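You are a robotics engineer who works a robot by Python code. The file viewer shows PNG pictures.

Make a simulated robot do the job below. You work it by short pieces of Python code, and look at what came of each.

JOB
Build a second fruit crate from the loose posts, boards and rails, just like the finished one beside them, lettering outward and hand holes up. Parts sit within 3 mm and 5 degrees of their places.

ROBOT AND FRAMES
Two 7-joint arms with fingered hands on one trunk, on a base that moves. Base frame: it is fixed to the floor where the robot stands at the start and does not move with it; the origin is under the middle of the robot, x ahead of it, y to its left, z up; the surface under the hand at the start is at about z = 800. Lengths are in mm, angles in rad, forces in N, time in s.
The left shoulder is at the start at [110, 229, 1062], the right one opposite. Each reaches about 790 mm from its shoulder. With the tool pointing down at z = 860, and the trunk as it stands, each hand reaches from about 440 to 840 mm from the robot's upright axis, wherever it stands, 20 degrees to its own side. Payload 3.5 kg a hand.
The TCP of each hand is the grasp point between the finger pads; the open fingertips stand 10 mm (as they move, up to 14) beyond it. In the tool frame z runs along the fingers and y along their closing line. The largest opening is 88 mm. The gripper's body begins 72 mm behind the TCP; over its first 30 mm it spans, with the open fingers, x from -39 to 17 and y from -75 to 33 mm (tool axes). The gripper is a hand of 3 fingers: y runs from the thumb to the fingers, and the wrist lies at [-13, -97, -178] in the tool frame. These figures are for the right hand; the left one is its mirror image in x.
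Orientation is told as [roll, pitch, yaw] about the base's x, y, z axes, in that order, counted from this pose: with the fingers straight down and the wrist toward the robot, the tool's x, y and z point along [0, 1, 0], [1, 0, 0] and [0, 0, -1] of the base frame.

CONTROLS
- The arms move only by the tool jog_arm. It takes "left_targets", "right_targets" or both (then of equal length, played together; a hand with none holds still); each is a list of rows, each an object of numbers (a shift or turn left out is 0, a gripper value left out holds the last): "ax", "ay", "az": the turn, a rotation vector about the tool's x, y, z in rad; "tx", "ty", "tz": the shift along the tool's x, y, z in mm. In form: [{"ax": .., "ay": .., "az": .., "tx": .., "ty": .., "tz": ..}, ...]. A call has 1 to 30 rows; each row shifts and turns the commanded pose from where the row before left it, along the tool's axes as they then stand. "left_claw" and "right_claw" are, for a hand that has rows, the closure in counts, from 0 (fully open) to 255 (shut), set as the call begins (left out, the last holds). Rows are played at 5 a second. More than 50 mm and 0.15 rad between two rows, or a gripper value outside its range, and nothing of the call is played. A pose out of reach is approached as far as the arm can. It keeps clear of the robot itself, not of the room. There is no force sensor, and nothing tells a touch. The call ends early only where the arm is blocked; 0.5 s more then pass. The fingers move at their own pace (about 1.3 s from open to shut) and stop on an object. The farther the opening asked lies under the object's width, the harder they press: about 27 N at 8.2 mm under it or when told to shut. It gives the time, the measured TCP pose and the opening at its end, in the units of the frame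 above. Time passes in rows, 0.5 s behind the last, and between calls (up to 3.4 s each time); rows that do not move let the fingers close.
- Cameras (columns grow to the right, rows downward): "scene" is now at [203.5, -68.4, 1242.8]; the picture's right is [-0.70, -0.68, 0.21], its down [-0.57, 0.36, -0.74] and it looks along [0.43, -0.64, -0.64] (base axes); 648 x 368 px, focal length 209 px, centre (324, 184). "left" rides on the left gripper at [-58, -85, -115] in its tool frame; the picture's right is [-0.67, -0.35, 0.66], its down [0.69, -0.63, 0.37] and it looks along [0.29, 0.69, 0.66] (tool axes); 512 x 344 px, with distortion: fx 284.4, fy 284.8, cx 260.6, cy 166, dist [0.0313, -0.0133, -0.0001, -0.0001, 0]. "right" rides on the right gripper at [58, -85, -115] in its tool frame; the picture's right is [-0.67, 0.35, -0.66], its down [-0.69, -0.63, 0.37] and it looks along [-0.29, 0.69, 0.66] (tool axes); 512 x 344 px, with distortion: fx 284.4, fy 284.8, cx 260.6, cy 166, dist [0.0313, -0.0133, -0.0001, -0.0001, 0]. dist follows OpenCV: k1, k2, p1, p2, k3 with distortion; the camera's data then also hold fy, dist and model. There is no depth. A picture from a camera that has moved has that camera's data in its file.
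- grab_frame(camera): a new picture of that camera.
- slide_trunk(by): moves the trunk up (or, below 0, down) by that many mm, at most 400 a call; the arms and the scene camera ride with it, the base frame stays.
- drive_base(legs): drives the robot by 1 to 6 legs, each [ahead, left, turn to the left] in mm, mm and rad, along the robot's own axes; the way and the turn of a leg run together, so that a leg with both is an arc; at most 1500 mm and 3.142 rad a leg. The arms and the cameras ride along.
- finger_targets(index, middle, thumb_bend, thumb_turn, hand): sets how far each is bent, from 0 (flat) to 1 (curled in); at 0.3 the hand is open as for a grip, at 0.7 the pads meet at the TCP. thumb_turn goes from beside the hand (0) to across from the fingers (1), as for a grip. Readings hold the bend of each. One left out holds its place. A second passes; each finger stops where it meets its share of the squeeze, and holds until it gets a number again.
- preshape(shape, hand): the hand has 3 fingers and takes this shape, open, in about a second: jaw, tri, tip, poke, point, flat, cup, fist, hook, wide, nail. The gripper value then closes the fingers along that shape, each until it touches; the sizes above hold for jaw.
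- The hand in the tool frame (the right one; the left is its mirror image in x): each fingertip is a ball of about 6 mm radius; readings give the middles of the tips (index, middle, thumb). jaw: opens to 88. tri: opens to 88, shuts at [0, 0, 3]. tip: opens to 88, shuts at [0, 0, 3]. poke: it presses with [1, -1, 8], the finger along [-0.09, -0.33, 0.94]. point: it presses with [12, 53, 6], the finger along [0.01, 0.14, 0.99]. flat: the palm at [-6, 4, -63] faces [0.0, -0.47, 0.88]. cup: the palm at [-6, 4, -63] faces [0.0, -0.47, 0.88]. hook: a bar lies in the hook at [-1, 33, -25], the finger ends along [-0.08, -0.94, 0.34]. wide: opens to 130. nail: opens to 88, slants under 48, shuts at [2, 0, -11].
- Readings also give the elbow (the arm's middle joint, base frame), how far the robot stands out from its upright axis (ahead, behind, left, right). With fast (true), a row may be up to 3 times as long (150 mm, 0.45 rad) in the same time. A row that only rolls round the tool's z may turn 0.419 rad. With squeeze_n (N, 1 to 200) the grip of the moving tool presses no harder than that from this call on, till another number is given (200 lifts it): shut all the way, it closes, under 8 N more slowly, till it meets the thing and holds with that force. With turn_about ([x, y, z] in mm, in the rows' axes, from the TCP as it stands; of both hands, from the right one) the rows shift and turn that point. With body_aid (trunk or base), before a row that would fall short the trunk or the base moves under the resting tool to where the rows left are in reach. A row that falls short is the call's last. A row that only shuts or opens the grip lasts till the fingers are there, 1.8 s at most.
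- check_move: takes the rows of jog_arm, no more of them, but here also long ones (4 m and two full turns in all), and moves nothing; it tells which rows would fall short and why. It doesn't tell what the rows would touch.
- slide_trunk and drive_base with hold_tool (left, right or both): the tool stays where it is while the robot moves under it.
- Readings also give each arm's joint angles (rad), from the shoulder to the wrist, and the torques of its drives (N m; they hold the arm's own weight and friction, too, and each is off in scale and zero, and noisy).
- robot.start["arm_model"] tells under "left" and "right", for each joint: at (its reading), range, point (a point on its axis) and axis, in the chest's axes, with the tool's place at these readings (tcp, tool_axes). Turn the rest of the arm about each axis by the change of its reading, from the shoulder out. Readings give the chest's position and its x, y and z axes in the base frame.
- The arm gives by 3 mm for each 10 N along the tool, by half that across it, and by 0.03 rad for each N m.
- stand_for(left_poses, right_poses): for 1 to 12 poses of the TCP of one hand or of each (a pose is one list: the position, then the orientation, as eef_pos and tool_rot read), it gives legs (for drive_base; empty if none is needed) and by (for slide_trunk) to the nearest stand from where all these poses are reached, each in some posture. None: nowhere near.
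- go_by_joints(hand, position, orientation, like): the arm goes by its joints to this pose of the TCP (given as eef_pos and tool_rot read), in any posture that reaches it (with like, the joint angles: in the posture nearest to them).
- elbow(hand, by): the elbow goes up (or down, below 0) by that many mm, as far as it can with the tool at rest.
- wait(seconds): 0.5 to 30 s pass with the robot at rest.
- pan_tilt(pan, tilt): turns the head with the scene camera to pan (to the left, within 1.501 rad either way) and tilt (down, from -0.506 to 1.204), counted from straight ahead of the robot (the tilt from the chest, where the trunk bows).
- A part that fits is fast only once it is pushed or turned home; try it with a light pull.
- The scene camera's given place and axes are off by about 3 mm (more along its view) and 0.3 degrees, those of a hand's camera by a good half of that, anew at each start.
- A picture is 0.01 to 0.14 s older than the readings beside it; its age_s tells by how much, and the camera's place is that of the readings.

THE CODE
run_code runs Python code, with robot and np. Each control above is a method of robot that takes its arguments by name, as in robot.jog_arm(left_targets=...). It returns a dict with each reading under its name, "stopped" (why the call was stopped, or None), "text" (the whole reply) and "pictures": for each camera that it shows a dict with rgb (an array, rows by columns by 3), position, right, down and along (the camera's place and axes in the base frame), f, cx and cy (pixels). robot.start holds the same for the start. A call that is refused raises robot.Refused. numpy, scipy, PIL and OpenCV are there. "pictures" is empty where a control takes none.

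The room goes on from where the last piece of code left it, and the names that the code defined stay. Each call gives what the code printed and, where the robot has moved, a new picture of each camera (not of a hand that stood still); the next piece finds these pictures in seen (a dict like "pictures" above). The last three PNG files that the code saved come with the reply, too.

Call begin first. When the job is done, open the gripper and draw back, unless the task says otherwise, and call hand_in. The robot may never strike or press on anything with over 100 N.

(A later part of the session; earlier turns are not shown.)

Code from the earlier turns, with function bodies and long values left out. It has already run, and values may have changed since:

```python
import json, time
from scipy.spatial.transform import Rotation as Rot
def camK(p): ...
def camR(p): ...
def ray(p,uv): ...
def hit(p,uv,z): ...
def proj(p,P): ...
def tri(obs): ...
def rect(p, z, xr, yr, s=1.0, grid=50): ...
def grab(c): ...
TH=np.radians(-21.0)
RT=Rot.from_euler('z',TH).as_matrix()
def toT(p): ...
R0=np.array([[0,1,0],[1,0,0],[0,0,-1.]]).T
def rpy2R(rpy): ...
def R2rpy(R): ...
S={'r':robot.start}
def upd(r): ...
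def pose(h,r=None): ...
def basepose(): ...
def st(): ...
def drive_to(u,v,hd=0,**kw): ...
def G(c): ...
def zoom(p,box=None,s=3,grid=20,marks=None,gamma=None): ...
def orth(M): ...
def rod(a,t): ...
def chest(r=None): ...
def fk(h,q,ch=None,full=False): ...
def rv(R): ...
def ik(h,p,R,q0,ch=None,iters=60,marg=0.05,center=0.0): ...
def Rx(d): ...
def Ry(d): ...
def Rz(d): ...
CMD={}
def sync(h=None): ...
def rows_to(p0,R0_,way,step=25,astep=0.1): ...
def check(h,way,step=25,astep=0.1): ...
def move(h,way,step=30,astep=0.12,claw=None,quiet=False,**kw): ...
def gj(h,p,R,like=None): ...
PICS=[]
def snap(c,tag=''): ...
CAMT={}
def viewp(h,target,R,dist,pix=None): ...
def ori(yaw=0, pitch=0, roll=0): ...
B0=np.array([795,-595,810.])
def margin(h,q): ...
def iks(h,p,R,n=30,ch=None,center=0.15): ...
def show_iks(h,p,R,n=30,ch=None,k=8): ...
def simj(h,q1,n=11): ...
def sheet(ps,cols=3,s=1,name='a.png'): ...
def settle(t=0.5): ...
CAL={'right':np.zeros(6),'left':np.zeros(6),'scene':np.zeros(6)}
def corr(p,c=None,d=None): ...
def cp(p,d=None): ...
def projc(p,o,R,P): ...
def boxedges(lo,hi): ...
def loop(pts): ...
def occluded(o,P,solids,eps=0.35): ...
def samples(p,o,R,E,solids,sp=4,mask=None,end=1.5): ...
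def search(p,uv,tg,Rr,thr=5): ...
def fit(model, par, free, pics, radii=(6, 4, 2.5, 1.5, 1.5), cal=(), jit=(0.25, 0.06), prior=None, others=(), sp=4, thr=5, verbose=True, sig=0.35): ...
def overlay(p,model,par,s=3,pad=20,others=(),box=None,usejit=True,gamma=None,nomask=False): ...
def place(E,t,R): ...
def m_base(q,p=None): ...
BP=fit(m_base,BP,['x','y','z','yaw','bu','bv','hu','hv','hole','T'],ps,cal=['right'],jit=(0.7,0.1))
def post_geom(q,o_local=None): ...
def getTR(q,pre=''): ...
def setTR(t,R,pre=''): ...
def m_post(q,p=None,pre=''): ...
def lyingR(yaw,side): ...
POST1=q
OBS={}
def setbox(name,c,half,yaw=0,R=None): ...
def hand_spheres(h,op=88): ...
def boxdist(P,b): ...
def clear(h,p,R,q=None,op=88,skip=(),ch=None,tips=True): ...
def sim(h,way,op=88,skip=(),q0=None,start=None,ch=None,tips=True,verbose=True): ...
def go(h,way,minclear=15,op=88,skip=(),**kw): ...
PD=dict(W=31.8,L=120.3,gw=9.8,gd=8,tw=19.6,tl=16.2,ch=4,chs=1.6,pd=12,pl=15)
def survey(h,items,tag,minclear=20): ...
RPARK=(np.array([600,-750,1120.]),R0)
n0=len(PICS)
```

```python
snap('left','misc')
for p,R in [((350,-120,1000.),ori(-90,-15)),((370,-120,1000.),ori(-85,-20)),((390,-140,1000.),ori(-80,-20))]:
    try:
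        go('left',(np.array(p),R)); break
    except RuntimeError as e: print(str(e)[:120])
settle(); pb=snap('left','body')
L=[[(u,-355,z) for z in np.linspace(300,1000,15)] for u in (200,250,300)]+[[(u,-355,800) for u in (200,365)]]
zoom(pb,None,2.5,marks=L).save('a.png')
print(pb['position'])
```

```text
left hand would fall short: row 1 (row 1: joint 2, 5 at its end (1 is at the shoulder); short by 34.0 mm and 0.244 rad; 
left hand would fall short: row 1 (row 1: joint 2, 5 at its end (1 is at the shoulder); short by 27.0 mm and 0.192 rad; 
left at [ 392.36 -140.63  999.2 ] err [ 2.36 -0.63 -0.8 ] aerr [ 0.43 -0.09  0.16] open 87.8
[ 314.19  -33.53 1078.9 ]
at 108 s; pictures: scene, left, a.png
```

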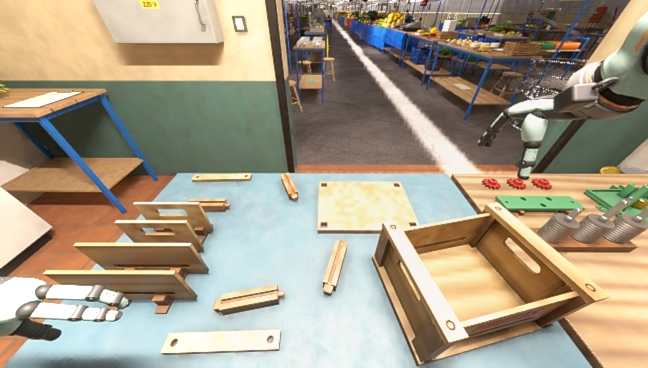

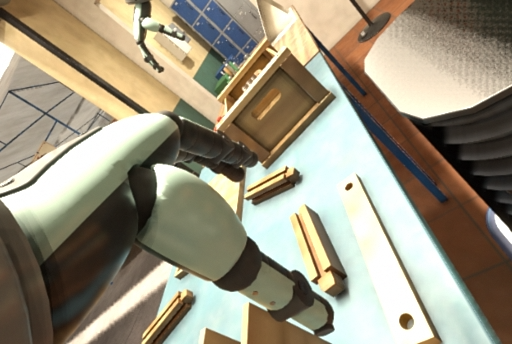

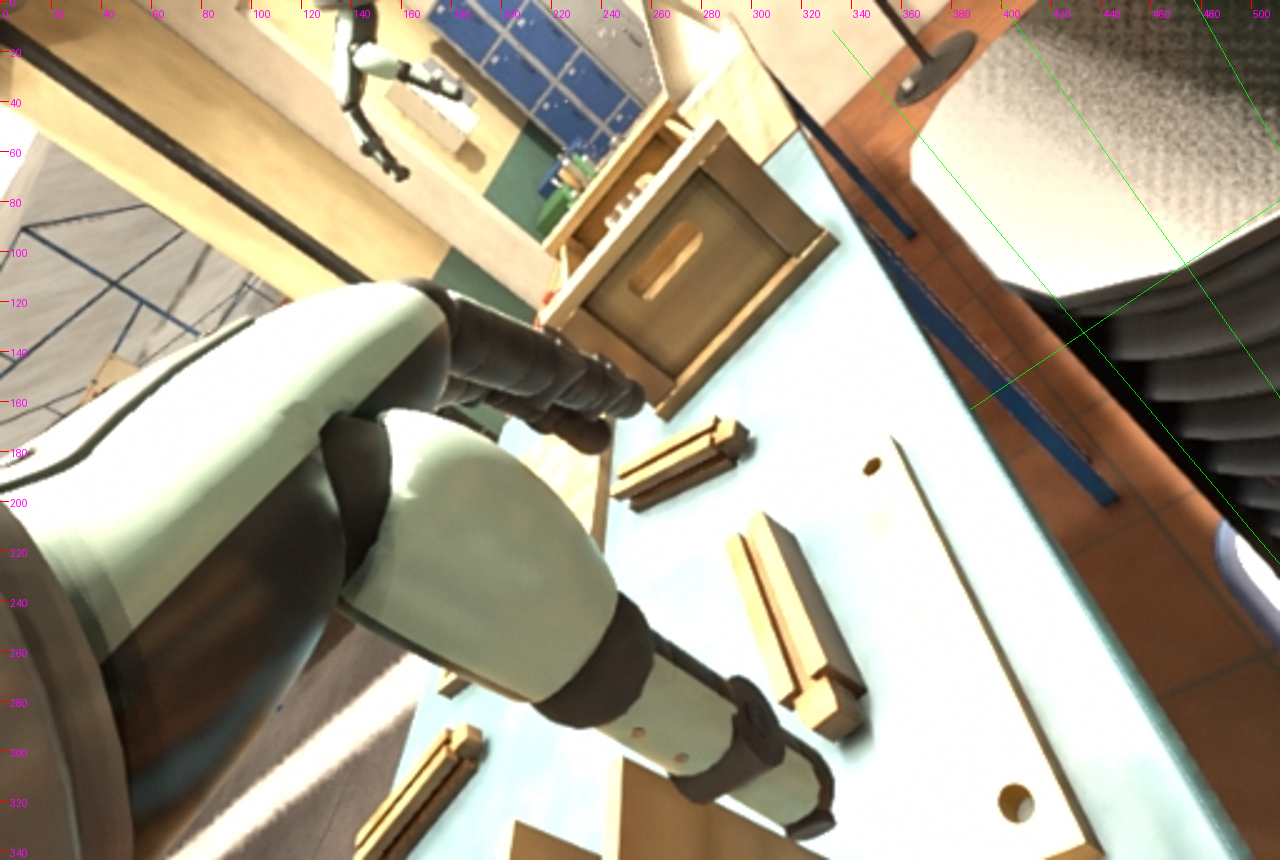

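```python
LPARK=(np.array([480,-100,1100.]),R0)
go('left',[(np.array([480,-150,1080.]),ori(-30,0)),LPARK])
MOUNT={}
for h in ('left','right'):
    X=np.array([np.r_[p['tool'][1].T@(p['position']-p['tool'][0]),np.degrees(rv(CAMT[h][1].T@p['tool'][1].T@camR(p)))] for p in PICS if p['cam']==h])
    print(h,len(X),X.mean(0),X.std(0))
    MOUNT[h]=(np.array([58 if h=='right' else -58,-85,-115.]),CAMT[h][1]@Rot.from_rotvec(np.radians(X.mean(0)[3:])).as_matrix())
def fuse(p,w=0.5):
    if p['cam']=='scene': return p
    if 'raw' not in p: p['raw']=(p['position'].copy(),camR(p))
    o,R=p['raw']; tp,tR=p['tool']; o2=tp+tR@MOUNT[p['cam']][0]; R2=tR@MOUNT[p['cam']][1]
    p['position']=o+(o2-o)*w; R=R@Rot.from_rotvec(rv(R.T@R2)*w).as_matrix(); p['right'],p['down'],p['along']=R.T; p.pop('_R',None); return p
for w in (0,0.3,0.5,0.7,1):
    ps=[fuse(p,w) for p in PICS if p['id'] in (0,1,2,3,4,5,6,7,8,9,13,14)]
    q=fit(m_base,BP,['x','y','z','yaw','bu','bv','hu','hv','hole','T'],ps,cal=['right'],jit=(0.7,0.1),radii=(3,1.5,1.5),sp=8,verbose=False)
    J=np.array([p['jit'] for p in ps]); print(w,J.std(0).round(3),CAL['right'],[round(q[k],2) for k in ('x','y','z','yaw','hu','hv')])
```

```text
left at [ 480.33  -99.69 1099.8 ] err [ 0.33  0.31 -0.2 ] aerr [0.34 0.   0.09] open 87.8
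left 10 [ -57.95  -85.66 -116.25   -0.05   -0.08   -0.02] [0.83 0.58 0.9  0.08 0.08 0.1 ]
right 15 [  57.71  -84.06 -114.83    0.07   -0.11    0.12] [0.89 1.01 0.96 0.06 0.08 0.05]
0 [0.39 0.23 0.48 0.03 0.05 0.04] [-0.32 -0.63  1.33  0.03  0.01 -0.07] [np.float64(794.87), np.float64(-581.66), np.float64(814.64), np.float64(-0.05), np.float64(185.74), np.float64(265.88)]
0.3 [0.31 0.18 0.31 0.03 0.04 0.04] [ 0.13 -0.73  1.02  0.01  0.03 -0.05] [np.float64(794.53), np.float64(-582.02), np.float64(815.43), np.float64(-0.08), np.float64(185.67), np.float64(265.75)]
0.5 [0.28 0.17 0.23 0.03 0.03 0.04] [ 0.44 -0.81  0.81 -0.    0.05 -0.04] [np.float64(794.3), np.float64(-582.26), np.float64(815.96), np.float64(-0.1), np.float64(185.63), np.float64(265.67)]
0.7 [0.28 0.38 0.19 0.05 0.03 0.04] [ 0.82 -0.59  0.25 -0.02  0.06 -0.04] [np.float64(794.59), np.float64(-582.47), np.float64(815.3), np.float64(-0.11), np.float64(186.26), np.float64(266.5)]
1 [0.27 0.41 0.33 0.06 0.03 0.05] [ 1.28 -0.7  -0.05 -0.04  0.09 -0.03] [np.float64(794.24), np.float64(-582.83), np.float64(816.09), np.float64(-0.13), np.float64(186.18), np.float64(266.38)]
at 112 s; pictures: scene, left
```

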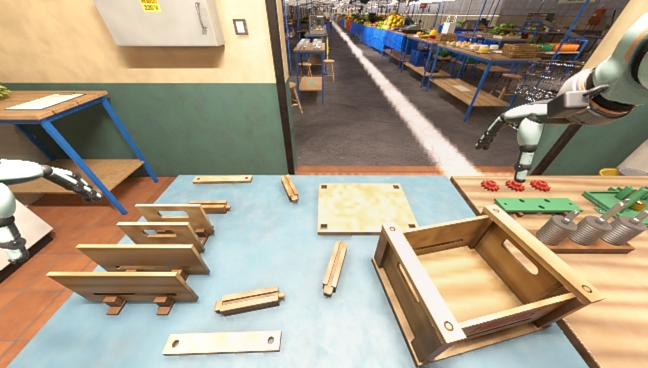

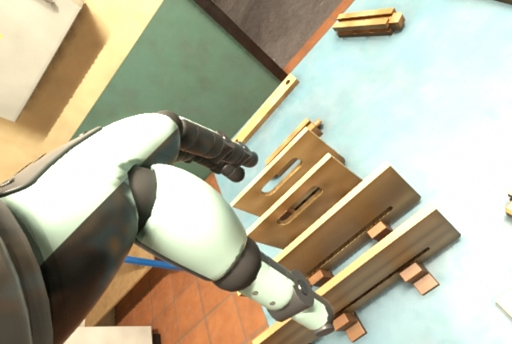

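```python
for p in PICS: fuse(p)
def snap(c,tag=''):
    p=G(c); p['cam']=c; p['tag']=tag; p['read']=S['r']
    if c!='scene': p['tool']=pose(c); p['cmd']=CMD[c]; fuse(p)
    p['id']=len(PICS); PICS.append(p); return p
def H(i,uv,z): return hit(cp(PICS[i]),np.array(uv,float),z)
print('post2',H(11,[(181/1.0,86),(163,187)],830), H(12,[(133,85),(226,154)],830))
print('post3',H(13,[(163,161),(196,66)],830), H(14,[(138,137),(230,100)],830))
print('post4',H(17,[(347,202),(457,161)],830))
print('rail1',H(11,[(147,13),(75,152)],812))
print('rail2',H(17,[(283,121),(407,46)],812))
for a,b in [((270,128),(295,72)),((361,32),(471,65)),((288,154),(288,124)),((392,49),(459,134)),((286,209),(251,173))]:
    print(tri([(cp(PICS[15]),a),(cp(PICS[18]),b)]))
print('b1',tri([(cp(PICS[15]),(311,254)),(cp(PICS[18]),(244,222))]), H(18,(497,282),918))
```

```text
post2 [[ 481.47 -234.3   830.  ]
 [ 505.47 -349.88  830.  ]] [[ 482.31 -230.04  830.  ]
 [ 502.12 -351.21  830.  ]]
post3 [[ 824.94 -343.33  830.  ]
 [ 938.01 -298.5   830.  ]] [[ 824.01 -344.09  830.  ]
 [ 943.44 -291.85  830.  ]]
post4 [[ 787.32   -6.62  830.  ]
 [ 787.56 -125.98  830.  ]]
rail1 [[ 416.19 -159.73  812.  ]
 [ 421.31 -345.26  812.  ]]
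rail2 [[ 941.4    45.41  812.  ]
 [ 946.51 -141.95  812.  ]]
(array([682.02,  44.24, 929.75]), [[0.1, -0.1], [-0.2, -0.0]])
(array([ 683.62, -122.38,  926.48]), [[-0.1, 0.1], [0.2, 0.0]])
(array([621.61,  44.54, 928.11]), [[0.1, -0.1], [-0.1, -0.0]])
(array([ 620.67, -120.29,  929.68]), [[-0.1, 0.1], [0.1, 0.0]])
(array([558.79,  83.31, 930.11]), [[0.3, -0.1], [-0.3, -0.1]])
b1 (array([498.11,  84.4 , 928.02]), [[0.1, -0.0], [-0.1, -0.0]]) [ 498.08 -161.97  918.  ]
at 112 s; pictures: none, as the robot has not moved
```

```python
def circ(c,r,n=16):
    a=np.arange(n)*2*np.pi/n; rr=r*2/(1+np.cos(np.pi/n)); return loop([(c[0]+rr*np.cos(x),c[1]+rr*np.sin(x),c[2]) for x in a])
def m_rail(q,p=None,pre=''):
    # x along the length, origin at top centre
    t,R=getTR(q,pre); a,b,T=q['rl']/2,q['rw']/2,q['rt']
    E=boxedges((-a,-b,-T),(a,b,0))+circ((q['rs']/2,0,0),q['rd']/2)+circ((-q['rs']/2,0,0),q['rd']/2)
    return place(E,t,R),[(t,R,[((-a,-b,-T),(a,b,0))])]
def m_board(q,p=None,pre='',kind='L'):
    # x along the length, y = thickness, origin at top centre
    t,R=getTR(q,pre); a,b,Hh=q['len'+kind]/2,q['bt']/2,q['bh']
    E=boxedges((-a,-b,-Hh),(a,b,0))
    return place(E,t,R),[(t,R,[((-a,-b,-Hh),(a,b,0))])]
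def compose(*parts):
    def m(q,p=None):
        Es=[];Ss=[]
        for f in parts:
            E,s=f(q,p); Es.append(E); Ss+=s
        return np.concatenate(Es),Ss
    return m
from functools import partial
W=dict(BP); W.update(PD); W.update(rl=224,rw=36,rt=14,rs=186,rd=17,lenL=248,lenS=168,bt=8,bh=120)
W.update(x=794.3,y=-582.3,z=815.5,yaw=-0.1,hu=186,hv=266)
W.update(setTR(*getTR(POST1),'p1')); W.update(setTR([482,-232,814],lyingR(-80,'left'),'p2')); W.update(setTR([824.5,-343.5,814],lyingR(22.5,'left'),'p3')); W.update(setTR([787.4,-6.6,814],lyingR(-90,'left'),'p4'))
W.update(setTR([418.7,-252.5,812],Rz(91.5),'r1')); W.update(setTR([944,-48.3,812],Rz(91.5),'r2'))
for k,u in zip(('b1','b2','b3','b4'),(498,559,621,683)): W.update(setTR([u,-39,929],Rz(90),k))
PM={k:partial(m_post,pre=k) for k in ('p1','p2','p3','p4')}
PM.update({k:partial(m_rail,pre=k) for k in ('r1','r2')})
PM.update({k:partial(m_board,pre=k,kind='L' if k in('b1','b2') else 'S') for k in ('b1','b2','b3','b4')})
PM['base']=m_base
P=lambda *ids:[PICS[i] for i in ids]
xyzr=lambda k:[k+s for s in ('x','y','z','rz')]
W=fit(m_base,W,[],P(20,21,22),cal=['left'],jit=(0.5,0.06),radii=(5,3,1.5))
W=fit(PM['p2'],W,xyzr('p2'),P(11,12),jit=(0.5,0.06),radii=(5,3,1.5,1))
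W=fit(PM['p3'],W,xyzr('p3'),P(13,14,4),jit=(0.5,0.06),radii=(5,3,1.5,1))
bs=sum([PM[k](W)[1] for k in ('b1','b2','b3','b4')],[])
W=fit(PM['p4'],W,xyzr('p4'),P(16,17,18),jit=(0.5,0.06),radii=(4,3,1.5,1),others=bs)
W=fit(compose(PM['r1'],PM['r2']),W,xyzr('r1')+xyzr('r2')+['rl','rw','rt','rs','rd'],P(11,12,14,15,16,17,19,24),jit=(0.5,0.06),radii=(5,3,2,1.5),others=bs)
mb=compose(*[PM[k] for k in ('b1','b2','b3','b4')])
W=fit(mb,W,sum([xyzr(k) for k in ('b1','b2','b3','b4')],[])+['lenL','lenS','bt','bh'],P(11,15,16,17,18,23),jit=(0.5,0.06),radii=(5,3,2,1.5))
mall=compose(*PM.values())
sheet([overlay(p,mall,W,s=1.7,box=(0,0,512,344)) for p in P(11,15,17,23)],2)
```

```text
n 669 med|r| 0.15 inl 0.92 
left [ 1.57 -1.16  0.63 -0.13  0.33  0.03] sd [0.85 0.9  0.45 0.11 0.12 0.07]
n 384 med|r| 0.11 inl 0.98 p2x=482.49(0.49) p2y=-228.57(0.48) p2z=812.93(0.73) p2rz=0.61(0.09)
n 504 med|r| 0.13 inl 0.99 p3x=828.73(0.44) p3y=-345.62(0.43) p3z=814.77(0.57) p3rz=0.73(0.08)
n 502 med|r| 0.15 inl 0.98 p4x=782.29(0.49) p4y=-5.01(0.43) p4z=813.66(0.81) p4rz=0.72(0.09)
n 1021 med|r| 0.15 inl 0.97 r1x=417.71(0.30) r1y=-252.25(0.32) r1z=811.73(0.58) r1rz=0.11(0.04) r2x=942.26(0.60) r2y=-51.86(0.49) r2z=811.25(0.56) r2rz=0.50(0.11) rl=222.38(0.36) rw=31.90(0.10) rt=13.08(0.22) rs=186.11(0.33) rd=12.62(0.15)
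n 1990 med|r| 0.16 inl 0.92 b1x=498.78(0.26) b1y=-40.56(0.35) b1z=925.15(0.49) b1rz=-0.08(0.05) b2x=560.85(0.26) b2y=-40.68(0.34) b2z=924.60(0.46) b2rz=-0.03(0.05) b3x=623.15(0.29) b3y=-40.66(0.33) b3z=924.10(0.48) b3rz=0.03(0.07) b4x=685.28(0.34) b4y=-40.60(0.33) b4z=924.04(0.50) b4rz=-0.04(0.07) lenL=247.53(0.44) lenS=167.78(0.30) bt=7.89(0.05) bh=117.83(0.49)
at 112 s; pictures: a.png
```

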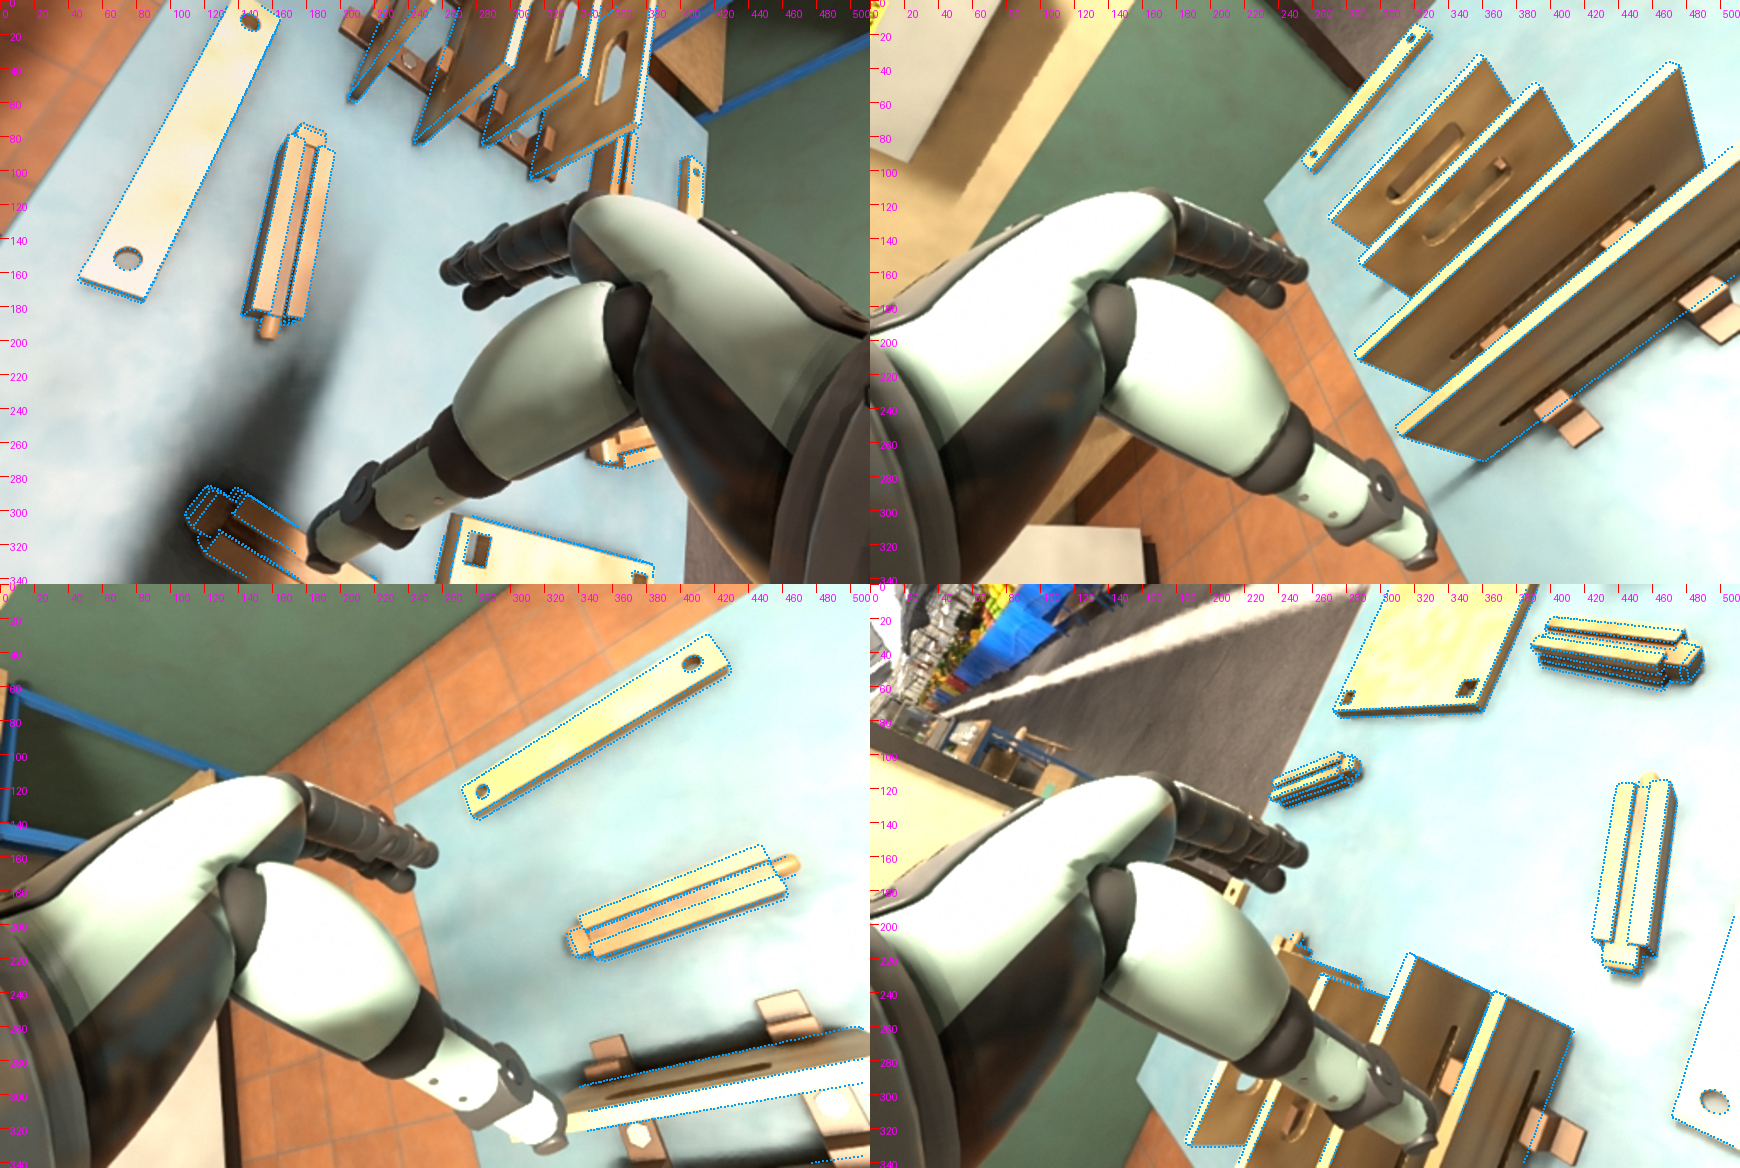

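```python
t0=time.time()
OBS_crate=[(OBS['crate'][0],OBS['crate'][1],[(-OBS['crate'][2],OBS['crate'][2])])]
free=['x','y','z','yaw','bu','bv','hu','hv','hole','T','rl','rw','rt','rs','rd','lenL','lenS','bt','bh','W','L','gw','tw','tl']+sum([xyzr(k) for k in PM if k!='base'],[])
ps=[p for p in PICS if p['id'] not in (19,24)]
import functools
def fastfit_cache(model):
    c={}
    def m(q,p=None):
        key=tuple(v for v in q.values() if not isinstance(v,np.ndarray))
        if key not in c:
            if len(c)>400: c.clear()
            c[key]=model(q,None)
        return c[key]
    return m
W=fit(fastfit_cache(mall),W,free,ps,cal=['right','left'],jit=(0.5,0.06),radii=(2,1.2),sp=6,others=OBS_crate)
print(time.time()-t0)
print(np.array([p['jit'] for p in ps]).std(0))
```

```text
n 7052 med|r| 0.13 inl 0.96 x=794.65(0.27) y=-582.28(0.26) z=817.18(0.78) yaw=-0.06(0.04) bu=223.73(0.20) bv=303.73(0.23) hu=185.82(0.22) hv=265.84(0.24) hole=20.75(0.11) T=16.86(0.16) rl=222.01(0.31) rw=31.86(0.11) rt=13.20(0.24) rs=185.76(0.29) rd=12.67(0.15) lenL=246.81(0.44) lenS=167.36(0.28) bt=7.86(0.06) bh=116.75(0.42) W=31.65(0.06) L=119.79(0.17) gw=9.35(0.07) tw=19.78(0.14) tl=16.08(0.13) p1x=521.52(0.27) p1y=-461.27(0.25) p1z=815.20(0.81) p1rz=0.01(0.06) p2x=482.04(0.29) p2y=-228.66(0.32) p2z=815.29(0.84) p2rz=0.72(0.08) p3x=828.58(0.32) p3y=-344.98(0.28) p3z=815.40(0.81) p3rz=0.77(0.08) p4x=782.61(0.40) p4y=-5.32(0.41) p4z=815.24(0.84) p4rz=0.74(0.11) r1x=418.09(0.28) r1y=-251.76(0.30) r1z=813.04(0.85) r1rz=0.16(0.06) r2x=942.69(0.48) r2y=-51.83(0.47) r2z=812.53(0.86) r2rz=0.52(0.11) b1x=498.73(0.33) b1y=-40.73(0.39) b1z=925.42(0.80) b1rz=-0.03(0.06) b2x=560.59(0.32) b2y=-40.77(0.38) b2z=925.25(0.79) b2rz=0.01(0.06) b3x=622.73(0.32) b3y=-40.57(0.35) b3z=924.95(0.81) b3rz=0.06(0.09)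 b4x=684.74(0.33) b4y=-40.51(0.34) b4z=924.92(0.81) b4rz=-0.04(0.08)
right [ 1.22 -0.82 -0.25  0.07  0.09 -0.05] sd [0.5  0.36 0.65 0.04 0.03 0.04]
left [ 2.23  0.05  0.54  0.09  0.15 -0.11] sd [0.58 0.38 0.66 0.04 0.04 0.04]
9.856799602508545
[0.25 0.25 0.28 0.02 0.02 0.04]
at 112 s; pictures: none, as the robot has not moved
```

```python
ZT=799.5; ZB=816.7
W.update(W=31.8,L=120,gw=9.8,gd=8,tw=19.8,tl=16.1,ch=4,chs=1.6,hu=186,hv=266,bu=224,bv=304,rs=186,lenL=247.6,lenS=167.7,bt=8,bh=117.5)
setbox('table',(675,-402,ZT-15),(310,548,15)); setbox('plate',(794.65,-582.3,808),(112,152,8.7))
OBS.pop('boards')
for k in ('b1','b2','b3','b4'):
    t,R=getTR(W,k); setbox(k,t-[0,0,62],(124 if k in('b1','b2') else 84,4,62),R=R)
def setpostbox(k,t,R): setbox(k,t+R@[0,0,60],(16,16,76),R=R)
for k in ('p1','p2','p3','p4'): setpostbox(k,*getTR(W,k))
for k in ('r1','r2'):
    t,R=getTR(W,k); setbox(k,t-[0,0,6.5],(111,16,6.5),R=R)
def corner(c,W=None):
    W=W or globals()['W']
    su=-1 if c[0]=='N' else 1; sv=1 if c[1]=='L' else -1
    t=np.array([W['x'],W['y'],ZB])+Rz(W['yaw'])@[su*93,sv*133,0]
    return t,Rz(W['yaw']+{'NR':0,'FR':90,'FL':180,'NL':-90}[c])
def grasp_post(side,al,zg=75,yg=0):
    # side=+1: fingers on the groove side
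    a=np.radians(al); z=-np.array([0,np.cos(a),np.sin(a)]); y=np.array([side*1.,0,0]); x=np.cross(y,z)
    return np.array([0,yg,zg]),np.array([x,y,z]).T
def mul(A,B): return A[0]+A[1]@B[0],A[1]@B[1]
def inv(A): return -A[1].T@A[0],A[1].T
def chest_at(u,v,hd=0,lvl=1):
    r=robot.start if lvl==0 else PICS[8]['read']
    c,R=chest(r); x,y,h0=r['robot x, y, heading']; b=RT.T@np.array([x,y,0]); h0=np.degrees(h0-TH)
    return mul((np.array([u,v,0.]),Rz(hd)),mul(inv((b,Rz(h0))),(c,R)))
for l in (0,1):
    ch=chest_at(0,0,0,l); print(ch, fk('right',np.zeros(7),ch,True)[2][:2])
SEEDS=[np.array(s) for s in ([1.45,0.89,-1.14,1.3,1.38,-1.26,1.18],[1.2,0.6,-0.5,1.3,0.0,-1.2,0.0],[1.45,0.9,-1.1,1.3,2.2,-1.8,0.5],[1.8,0.9,-1.8,1.3,1.5,-1.2,2.2],[1.8,0.9,-1.8,1.3,-2,0.9,-2.3],[1.45,0.9,-1.1,1.3,0.5,-1.5,-1.5])]
def best_ik(h,p,R,ch,op=60,skip=(),seeds=SEEDS):
    b=None
    for s in seeds:
        q,e=ik(h,p,R,s,ch,iters=30,center=0.15)
        if e<3e-3:
            m=margin(h,q).min(); c=clear(h,p,R,q,op,skip,ch,tips=False)
            sc=min(m,0.6)+min(c[0],20)/30
            if b is None or sc>b[0]: b=(sc,m,c,q)
    return b
t0=time.time()
for c in ('NL','NR','FL','FR'):
  for h in ('right','left'):
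    for side in (1,-1):
        line=''
        for al in (20,45,65):
            p,R=mul(corner(c),grasp_post(side,al)); bb=None
            for dv in (-200,0,200):
                v=p[1]+(229 if h=='right' else -229)+dv
                if v<-650: continue
                b=best_ik(h,p,R,chest_at(135,v,0,0),seeds=SEEDS[:4])
                if b and (bb is None or b[0]>bb[0]): bb=b+(v,)
            line+=' | a%d '%al+('-' if bb is None else 'm%.2f c%.0f v%.0f'%(bb[1],bb[2][0],bb[4]))
        print(c,h,side,line)
print(time.time()-t0)
```

```text
(array([  55.1 ,   -0.82, 1039.8 ]), array([[ 0.96, -0.01,  0.28],
       [ 0.01,  1.  , -0.  ],
       [-0.28,  0.  ,  0.96]])) [[  91.47 -171.93 1029.83]
 [  91.8  -239.32 1029.84]]
(array([  32.8 ,    6.18, 1104.9 ]), array([[ 0.98, -0.  ,  0.19],
       [ 0.  ,  1.  ,  0.  ],
       [-0.19, -0.  ,  0.98]])) [[  69.37 -165.06 1098.72]
 [  69.48 -232.45 1098.91]]
NL right 1  | a20 - | a45 m0.39 c53 v-20 | a65 m0.42 c83 v-20
NL right -1  | a20 - | a45 - | a65 m0.27 c-13 v-420
NL left 1  | a20 - | a45 - | a65 m0.28 c23 v-478
NL left -1  | a20 - | a45 - | a65 -
NR right 1  | a20 m0.51 c-22 v-286 | a45 m0.54 c-19 v-486 | a65 m0.57 c-8 v-286
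NR right -1  | a20 - | a45 - | a65 -
NR left 1  | a20 - | a45 - | a65 -
NR left -1  | a20 - | a45 - | a65 -
FL right 1  | a20 - | a45 - | a65 -
FL right -1  | a20 m0.62 c-20 v-220 | a45 m0.83 c-6 v-220 | a65 m0.89 c13 v-420
FL left 1  | a20 - | a45 - | a65 -
FL left -1  | a20 - | a45 - | a65 -
FR right 1  | a20 m0.90 c-8 v-486 | a45 m0.63 c61 v-486 | a65 m0.53 c12 v-486
FR right -1  | a20 m0.49 c-32 v-286 | a45 m0.56 c-33 v-286 | a65 m0.45 c38 v-286
FR left 1  | a20 - | a45 - | a65 -
FR left -1  | a20 - | a45 - | a65 -
10.57790756225586
at 112 s; pictures: none, as the robot has not moved
```

```python
def ring(b,hd,z,a,c,rr,back=None):
    pts=[]
    back=back or a
    for cx,cy,a0 in ((a-rr,c-rr,0),(-back+rr,c-rr,90),(-back+rr,-c+rr,180),(a-rr,-c+rr,270)):
        for t in np.radians(a0+np.linspace(0,90,6)): pts.append((cx+rr*np.cos(t),cy+rr*np.sin(t),z))
    pts.append(pts[0]); pts=np.array(pts)
    pts=np.concatenate([np.linspace(pts[i],pts[i+1],4) for i in range(len(pts)-1)])
    return pts@Rz(hd).T+[b[0],b[1],0]
print(tri([(cp(PICS[19]),(352,78)),(cp(PICS[24]),(470,107))]))
print(tri([(cp(PICS[19]),(313,75)),(cp(PICS[24]),(422,119))]))
print(tri([(cp(PICS[19]),(275,58)),(cp(PICS[24]),(398,110))]))
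print(tri([(cp(PICS[19]),(257,45)),(cp(PICS[24]),(364,72))]))
print(tri([(cp(PICS[19]),(369,153)),(cp(PICS[24]),(487,212))]))
mk=[ring((113,-455),0,z,a,c,rr) for z,a,c,rr in ((830,195,150,70),(250,240,240,90))]
sheet([zoom(cp(PICS[19]),(230,0,512,260),2.7,marks=mk,gamma=0.7),zoom(cp(PICS[24]),(300,0,512,280),2.6,marks=mk,gamma=0.7),zoom(cp(PICS[12]),(0,180,260,344),2.9,marks=mk,gamma=0.7),zoom(cp(PICS[11]),(0,0,260,164),2.9,marks=mk,gamma=0.7)],2)
```

```text
(array([ 232.67, -469.91,  694.4 ]), [[-0.6, -3.6], [-0.3, 4.3]])
(array([ 290.02, -456.45,  764.49]), [[4.9, 5.8], [-4.2, -7.3]])
(array([ 318.55, -372.69,  881.5 ]), [[21.2, 8.9], [-21.5, -13.3]])
(array([ 307.78, -538.02,  849.25]), [[2.6, 4.2], [-1.8, -4.5]])
(array([ 307.13, -517.51,  387.74]), [[1.4, 2.0], [-1.3, -3.0]])
at 112 s; pictures: a.png
```

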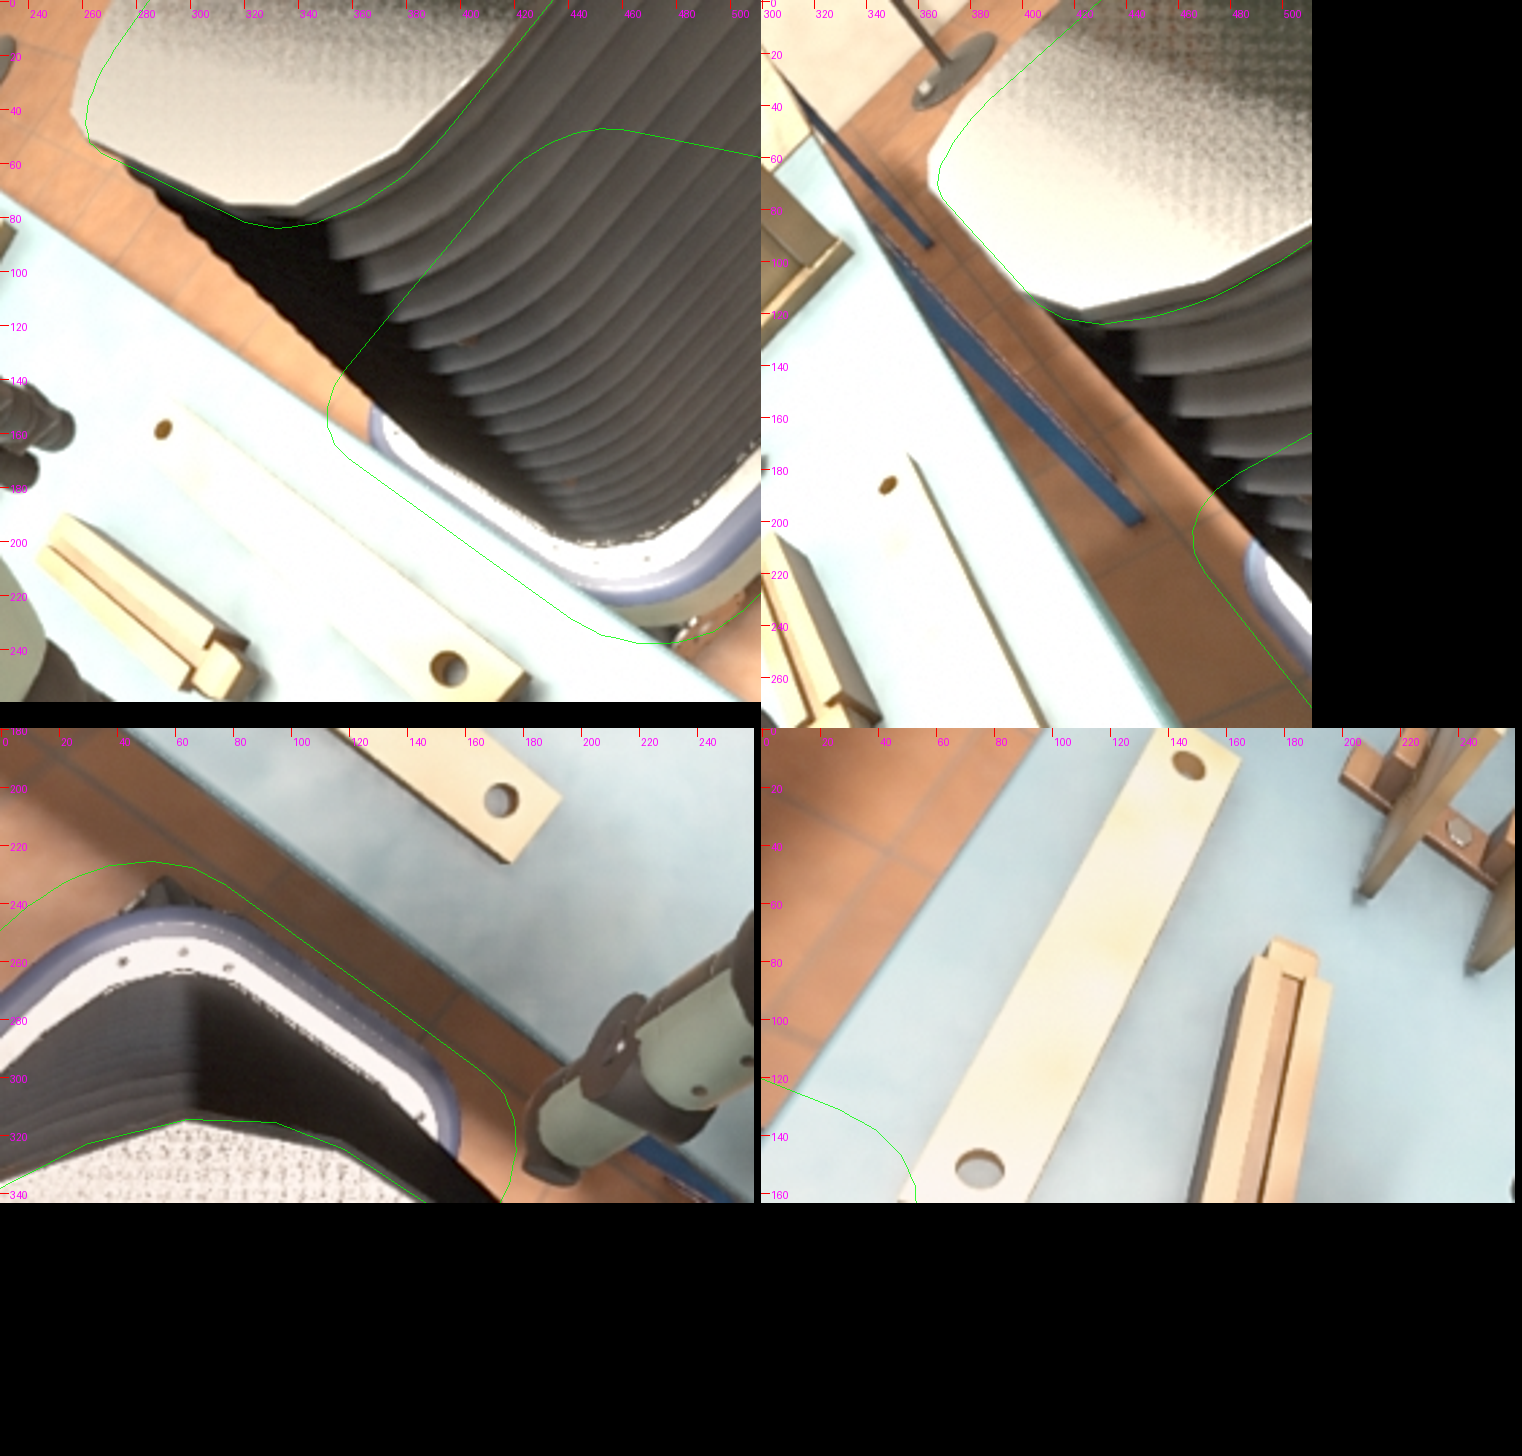

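```python
def search_stand(h,poses,hds=(0,25,50),vs=(-650,-550,-450,-350,-250,-150),lvls=(0,),op=60,skip=(),top=3,seeds=SEEDS[:4]):
    out=[]
    for hd in hds:
        for v in vs:
            for l in lvls:
                ch=chest_at(120,v,hd,l); sh=ch[0]+ch[1]@np.array([37,-235 if h=='right' else 235,5])
                if max(np.linalg.norm(p+R@[-13 if h=='right' else 13,-97,-178]-sh) for p,R in poses)>580: continue
                bs=[]
                for p,R in poses:
                    b=best_ik(h,p,R,ch,op,skip,seeds)
                    if b is None: break
                    bs.append(b)
                else:
                    out.append((min(b[0] for b in bs),hd,v,l,min(b[1] for b in bs),min(b[2] for b in bs),bs[0][3]))
    out.sort(key=lambda x:-x[0])
    for o in out[:top]: print('   hd',o[1],'v',o[2],'l',o[3],'m%.2f'%o[4],o[5],o[6])
    return out
t0=time.time()
for c,side,al,zg in (('FR',1,45,80),('FL',-1,60,80),('FL',1,70,80),('NR',1,65,100),('NL',1,60,90)):
    print(c,side,al); p,R=mul(corner(c),grasp_post(side,al,zg))
    search_stand('right',[(p,R),(p+[0,0,40],R)])
print(time.time()-t0)
```

```text
FR 1 45
   hd 0 v -450 l 0 m0.64 (57.8, 'fa3', 'crate') [ 1.87  1.05 -1.86  0.94 -0.38  0.76  0.72]
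   hd 25 v -650 l 0 m0.90 (41.9, 'ua', 'crate') [ 1.2   1.52 -0.93  1.61  1.75 -0.6  -0.84]
   hd 25 v -550 l 0 m0.60 (41.4, 'ua', 'crate') [ 0.81  1.66 -0.61  1.54  2.22 -0.62 -1.34]
FL -1 60
   hd 25 v -550 l 0 m1.16 (36.5, 'elbow', 'crate') [ 1.58  1.11 -1.19  1.35  1.43 -0.99  1.64]
   hd 25 v -450 l 0 m1.03 (26.8, 'elbow', 'crate') [ 1.52  1.38 -1.23  1.49  1.56 -0.85  1.46]
   hd 25 v -350 l 0 m1.03 (30.4, 'ua', 'crate') [ 1.08  1.51 -0.74  1.49  1.72 -0.9   1.16]
FL 1 70
NR 1 65
   hd 0 v -650 l 0 m0.82 (16.2, 'cam', 'crate') [ 2.06  0.69 -1.53  1.68  1.8  -2.03  1.96]
   hd 0 v -550 l 0 m0.63 (16.2, 'cam', 'crate') [ 1.92  1.   -1.44  1.89  1.69 -2.01  1.84]
   hd 0 v -250 l 0 m0.71 (16.2, 'cam', 'crate') [ 1.31  1.67 -0.98  1.81  1.44 -1.37  0.91]
NL 1 60
   hd 50 v -450 l 0 m0.48 (48.8, 'elbow', 'b1') [ 1.72  0.07  1.55  1.67 -1.35 -2.35  1.54]
   hd 50 v -550 l 0 m0.36 (96.8, 'f1', 'plate') [ 1.95  0.02  1.82  1.42 -1.39 -2.45  2.01]
   hd 0 v -150 l 0 m0.28 (66.4, 'elbow', 'b1') [ 1.78 -0.12  1.33  0.99 -1.05 -2.42  1.66]
11.240998983383179
at 112 s; pictures: none, as the robot has not moved
```

```python
def claw(h,c,n=1,**kw):
    r=upd(robot.jog_arm(**{h+'_targets':[{'tx':0}]*n,h+'_claw':int(c)},**kw)); return r
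go('right',(np.array([640,-560,1080.]),ori(0,10)))
ims=[];TIPS={}
for c in (60,100,140,165,200,230,255):
    r=claw('right',c); TIPS[c]=(r['right_opening'],np.array(r['right_fingertips']))
    print(c,r['right_opening'],r['right_fingertips'],r['right_bend'])
    if c in (165,230): ims.append(snap('right','fingers%d'%c)); ims.append(snap('left','fingers'))
claw('right',0)
sheet(ims,2,1.5)
```

```text
right at [ 640.2  -559.43 1078.6 ] err [ 0.2   0.57 -1.4 ] aerr [-0.    0.08  0.2 ] open 87.7
60 64.9 [[5.1, 39.1, 3.2], [-8.9, 39.9, 3.2], [0.1, -38.6, 2.9]] [0.4, 0.4, 0.41, 0.99]
100 53.2 [[5.2, 32.8, 2.7], [-8.9, 31.3, 3.1], [-0.3, -32.7, 3.3]] [0.46, 0.46, 0.46, 0.99]
140 39.0 [[4.5, 25.2, 3.1], [-8.8, 26.2, 3.4], [-1.0, -26.0, 1.7]] [0.53, 0.52, 0.52, 1.0]
165 29.6 [[4.8, 18.5, 3.8], [-10.1, 21.1, 3.0], [0.0, -19.8, 2.6]] [0.58, 0.57, 0.57, 1.0]
200 17.9 [[5.1, 15.5, 4.1], [-8.8, 15.1, 3.0], [0.7, -14.5, 1.9]] [0.61, 0.62, 0.62, 1.0]
230 9.1 [[5.2, 9.7, 4.2], [-8.6, 11.0, 3.2], [0.5, -10.3, 2.7]] [0.66, 0.66, 0.66, 1.0]
255 0.1 [[5.6, 3.0, 4.1], [-8.8, 3.0, 2.6], [-0.2, -2.4, 2.5]] [0.7, 0.71, 0.7, 1.0]
at 127 s; pictures: scene, right, a.png
```

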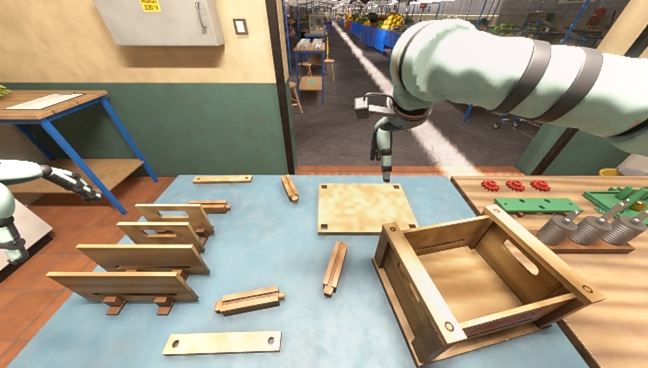

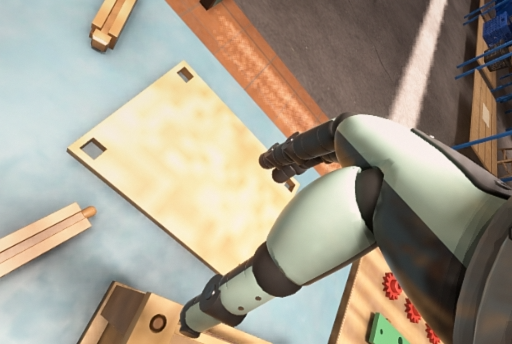

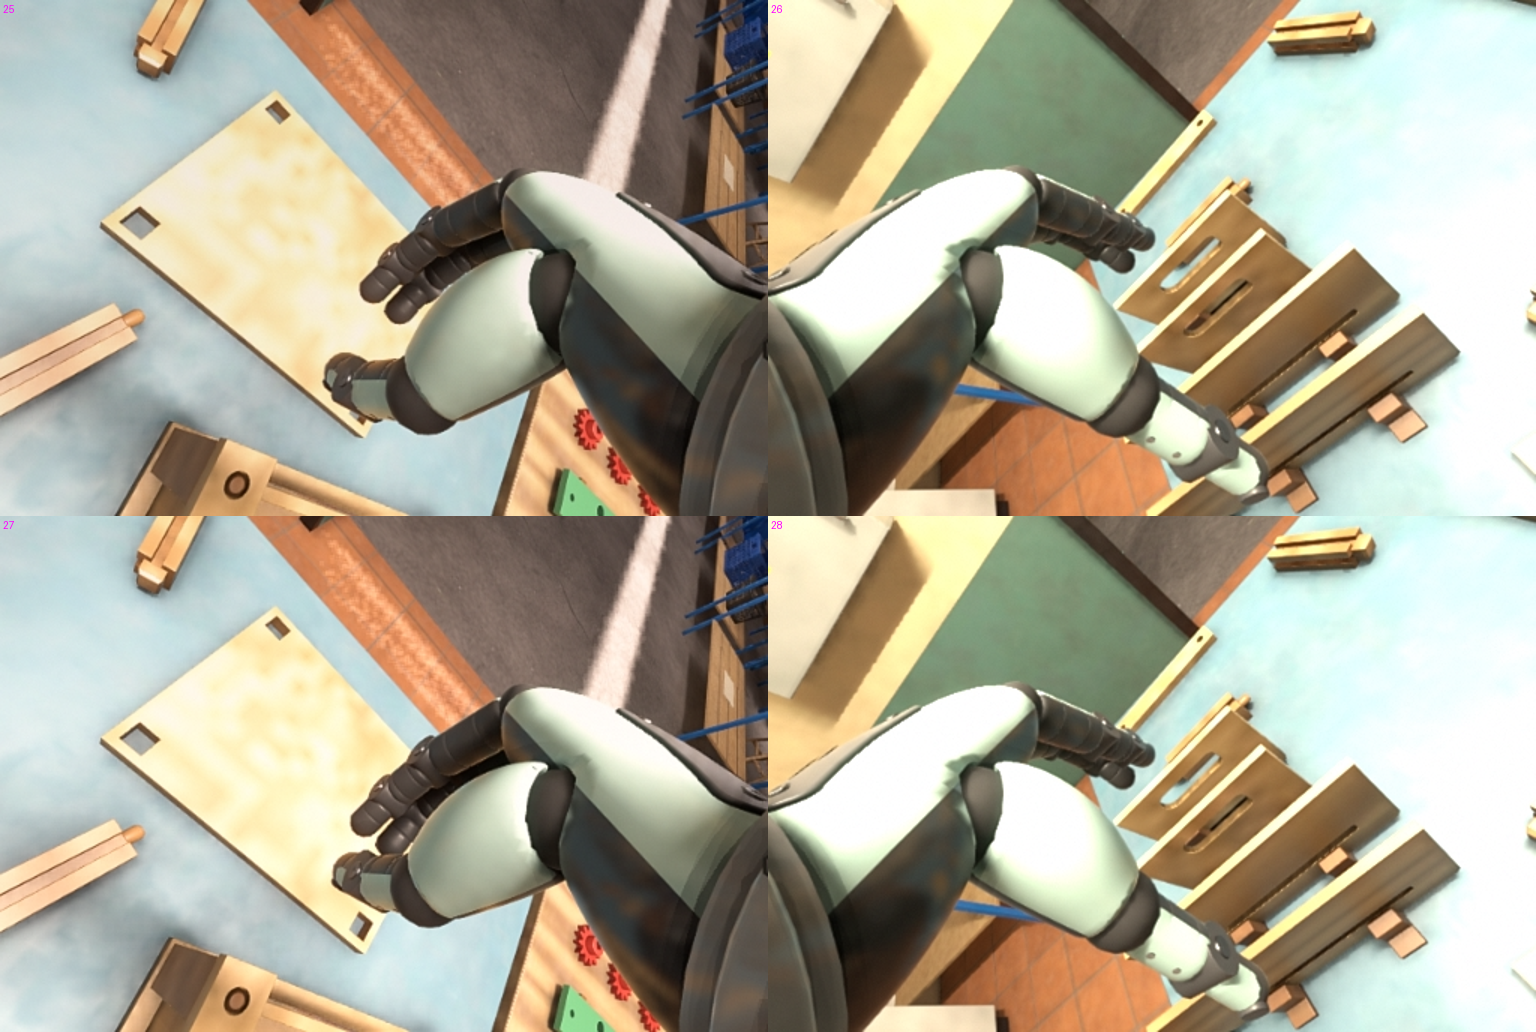

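```python
GP=np.array([-1.5,0,3.0])
def grasp_post(side,al,zg=75,yg=0):
    a=np.radians(al); z=-np.array([0,np.cos(a),np.sin(a)]); y=np.array([side*1.,0,0]); x=np.cross(y,z)
    R=np.array([x,y,z]).T
    return np.array([0,yg,zg])-R@GP,R
G2=grasp_post(1,55,85)
pk=mul(getTR(W,'p2'),G2); print(pk[0],np.degrees(R2rpy(pk[1])))
search_stand('right',[pk,(pk[0]+[0,0,100],pk[1])],hds=(0,25),vs=(-450,-350,-250,-150),skip=('p2',),top=5)
go('right',(np.array([620,-420,1050.]),pk[1]))
settle()
def spheres_marks(p,h):
    tp,tR=pose(h); Sx=hand_spheres(h,S['r'][h+'_opening']); C=Sx[:,:3]@tR.T+tp; out=[]
    for c,r in zip(C,Sx[:,3]):
        v=c-p['position']; v/=np.linalg.norm(v); a=np.cross(v,[0,0,1.]); a/=np.linalg.norm(a); b=np.cross(v,a)
        out.append([c+r*(a*np.cos(t)+b*np.sin(t)) for t in np.linspace(0,2*np.pi,20)])
    return out
ps=snap('scene')
go('left',(np.array([500,-150,1080.]),ori(-45,-20))); settle()
pl=snap('left')
sheet([zoom(ps,(200,20,560,260),2.4,marks=spheres_marks(ps,'right')),zoom(cp(pl),(150,0,512,240),2.4,marks=spheres_marks(cp(pl),'right'))],2)
```

```text
[ 498.15 -313.75  818.24] [55.    0.   10.72]
   hd 0 v -150 l 0 m0.05 (7.3, 'fa2', 'crate') [ 0.45  1.69 -0.74  2.43  0.33 -0.03  2.05]
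   hd 0 v -450 l 0 m0.20 (-72.0, 'elbow', 'table') [ 0.51  0.06 -0.71  2.2   0.65 -1.44  1.58]
right at [ 620.95 -418.57 1048.9 ] err [ 0.95  1.43 -1.1 ] aerr [ 0.1  -0.21  0.02] open 82.6
left at [ 501.81 -148.11 1080.1 ] err [1.81 1.89 0.1 ] aerr [-0.2  -0.2   0.05] open 87.8
at 132 s; pictures: scene, right, left, a.png
```

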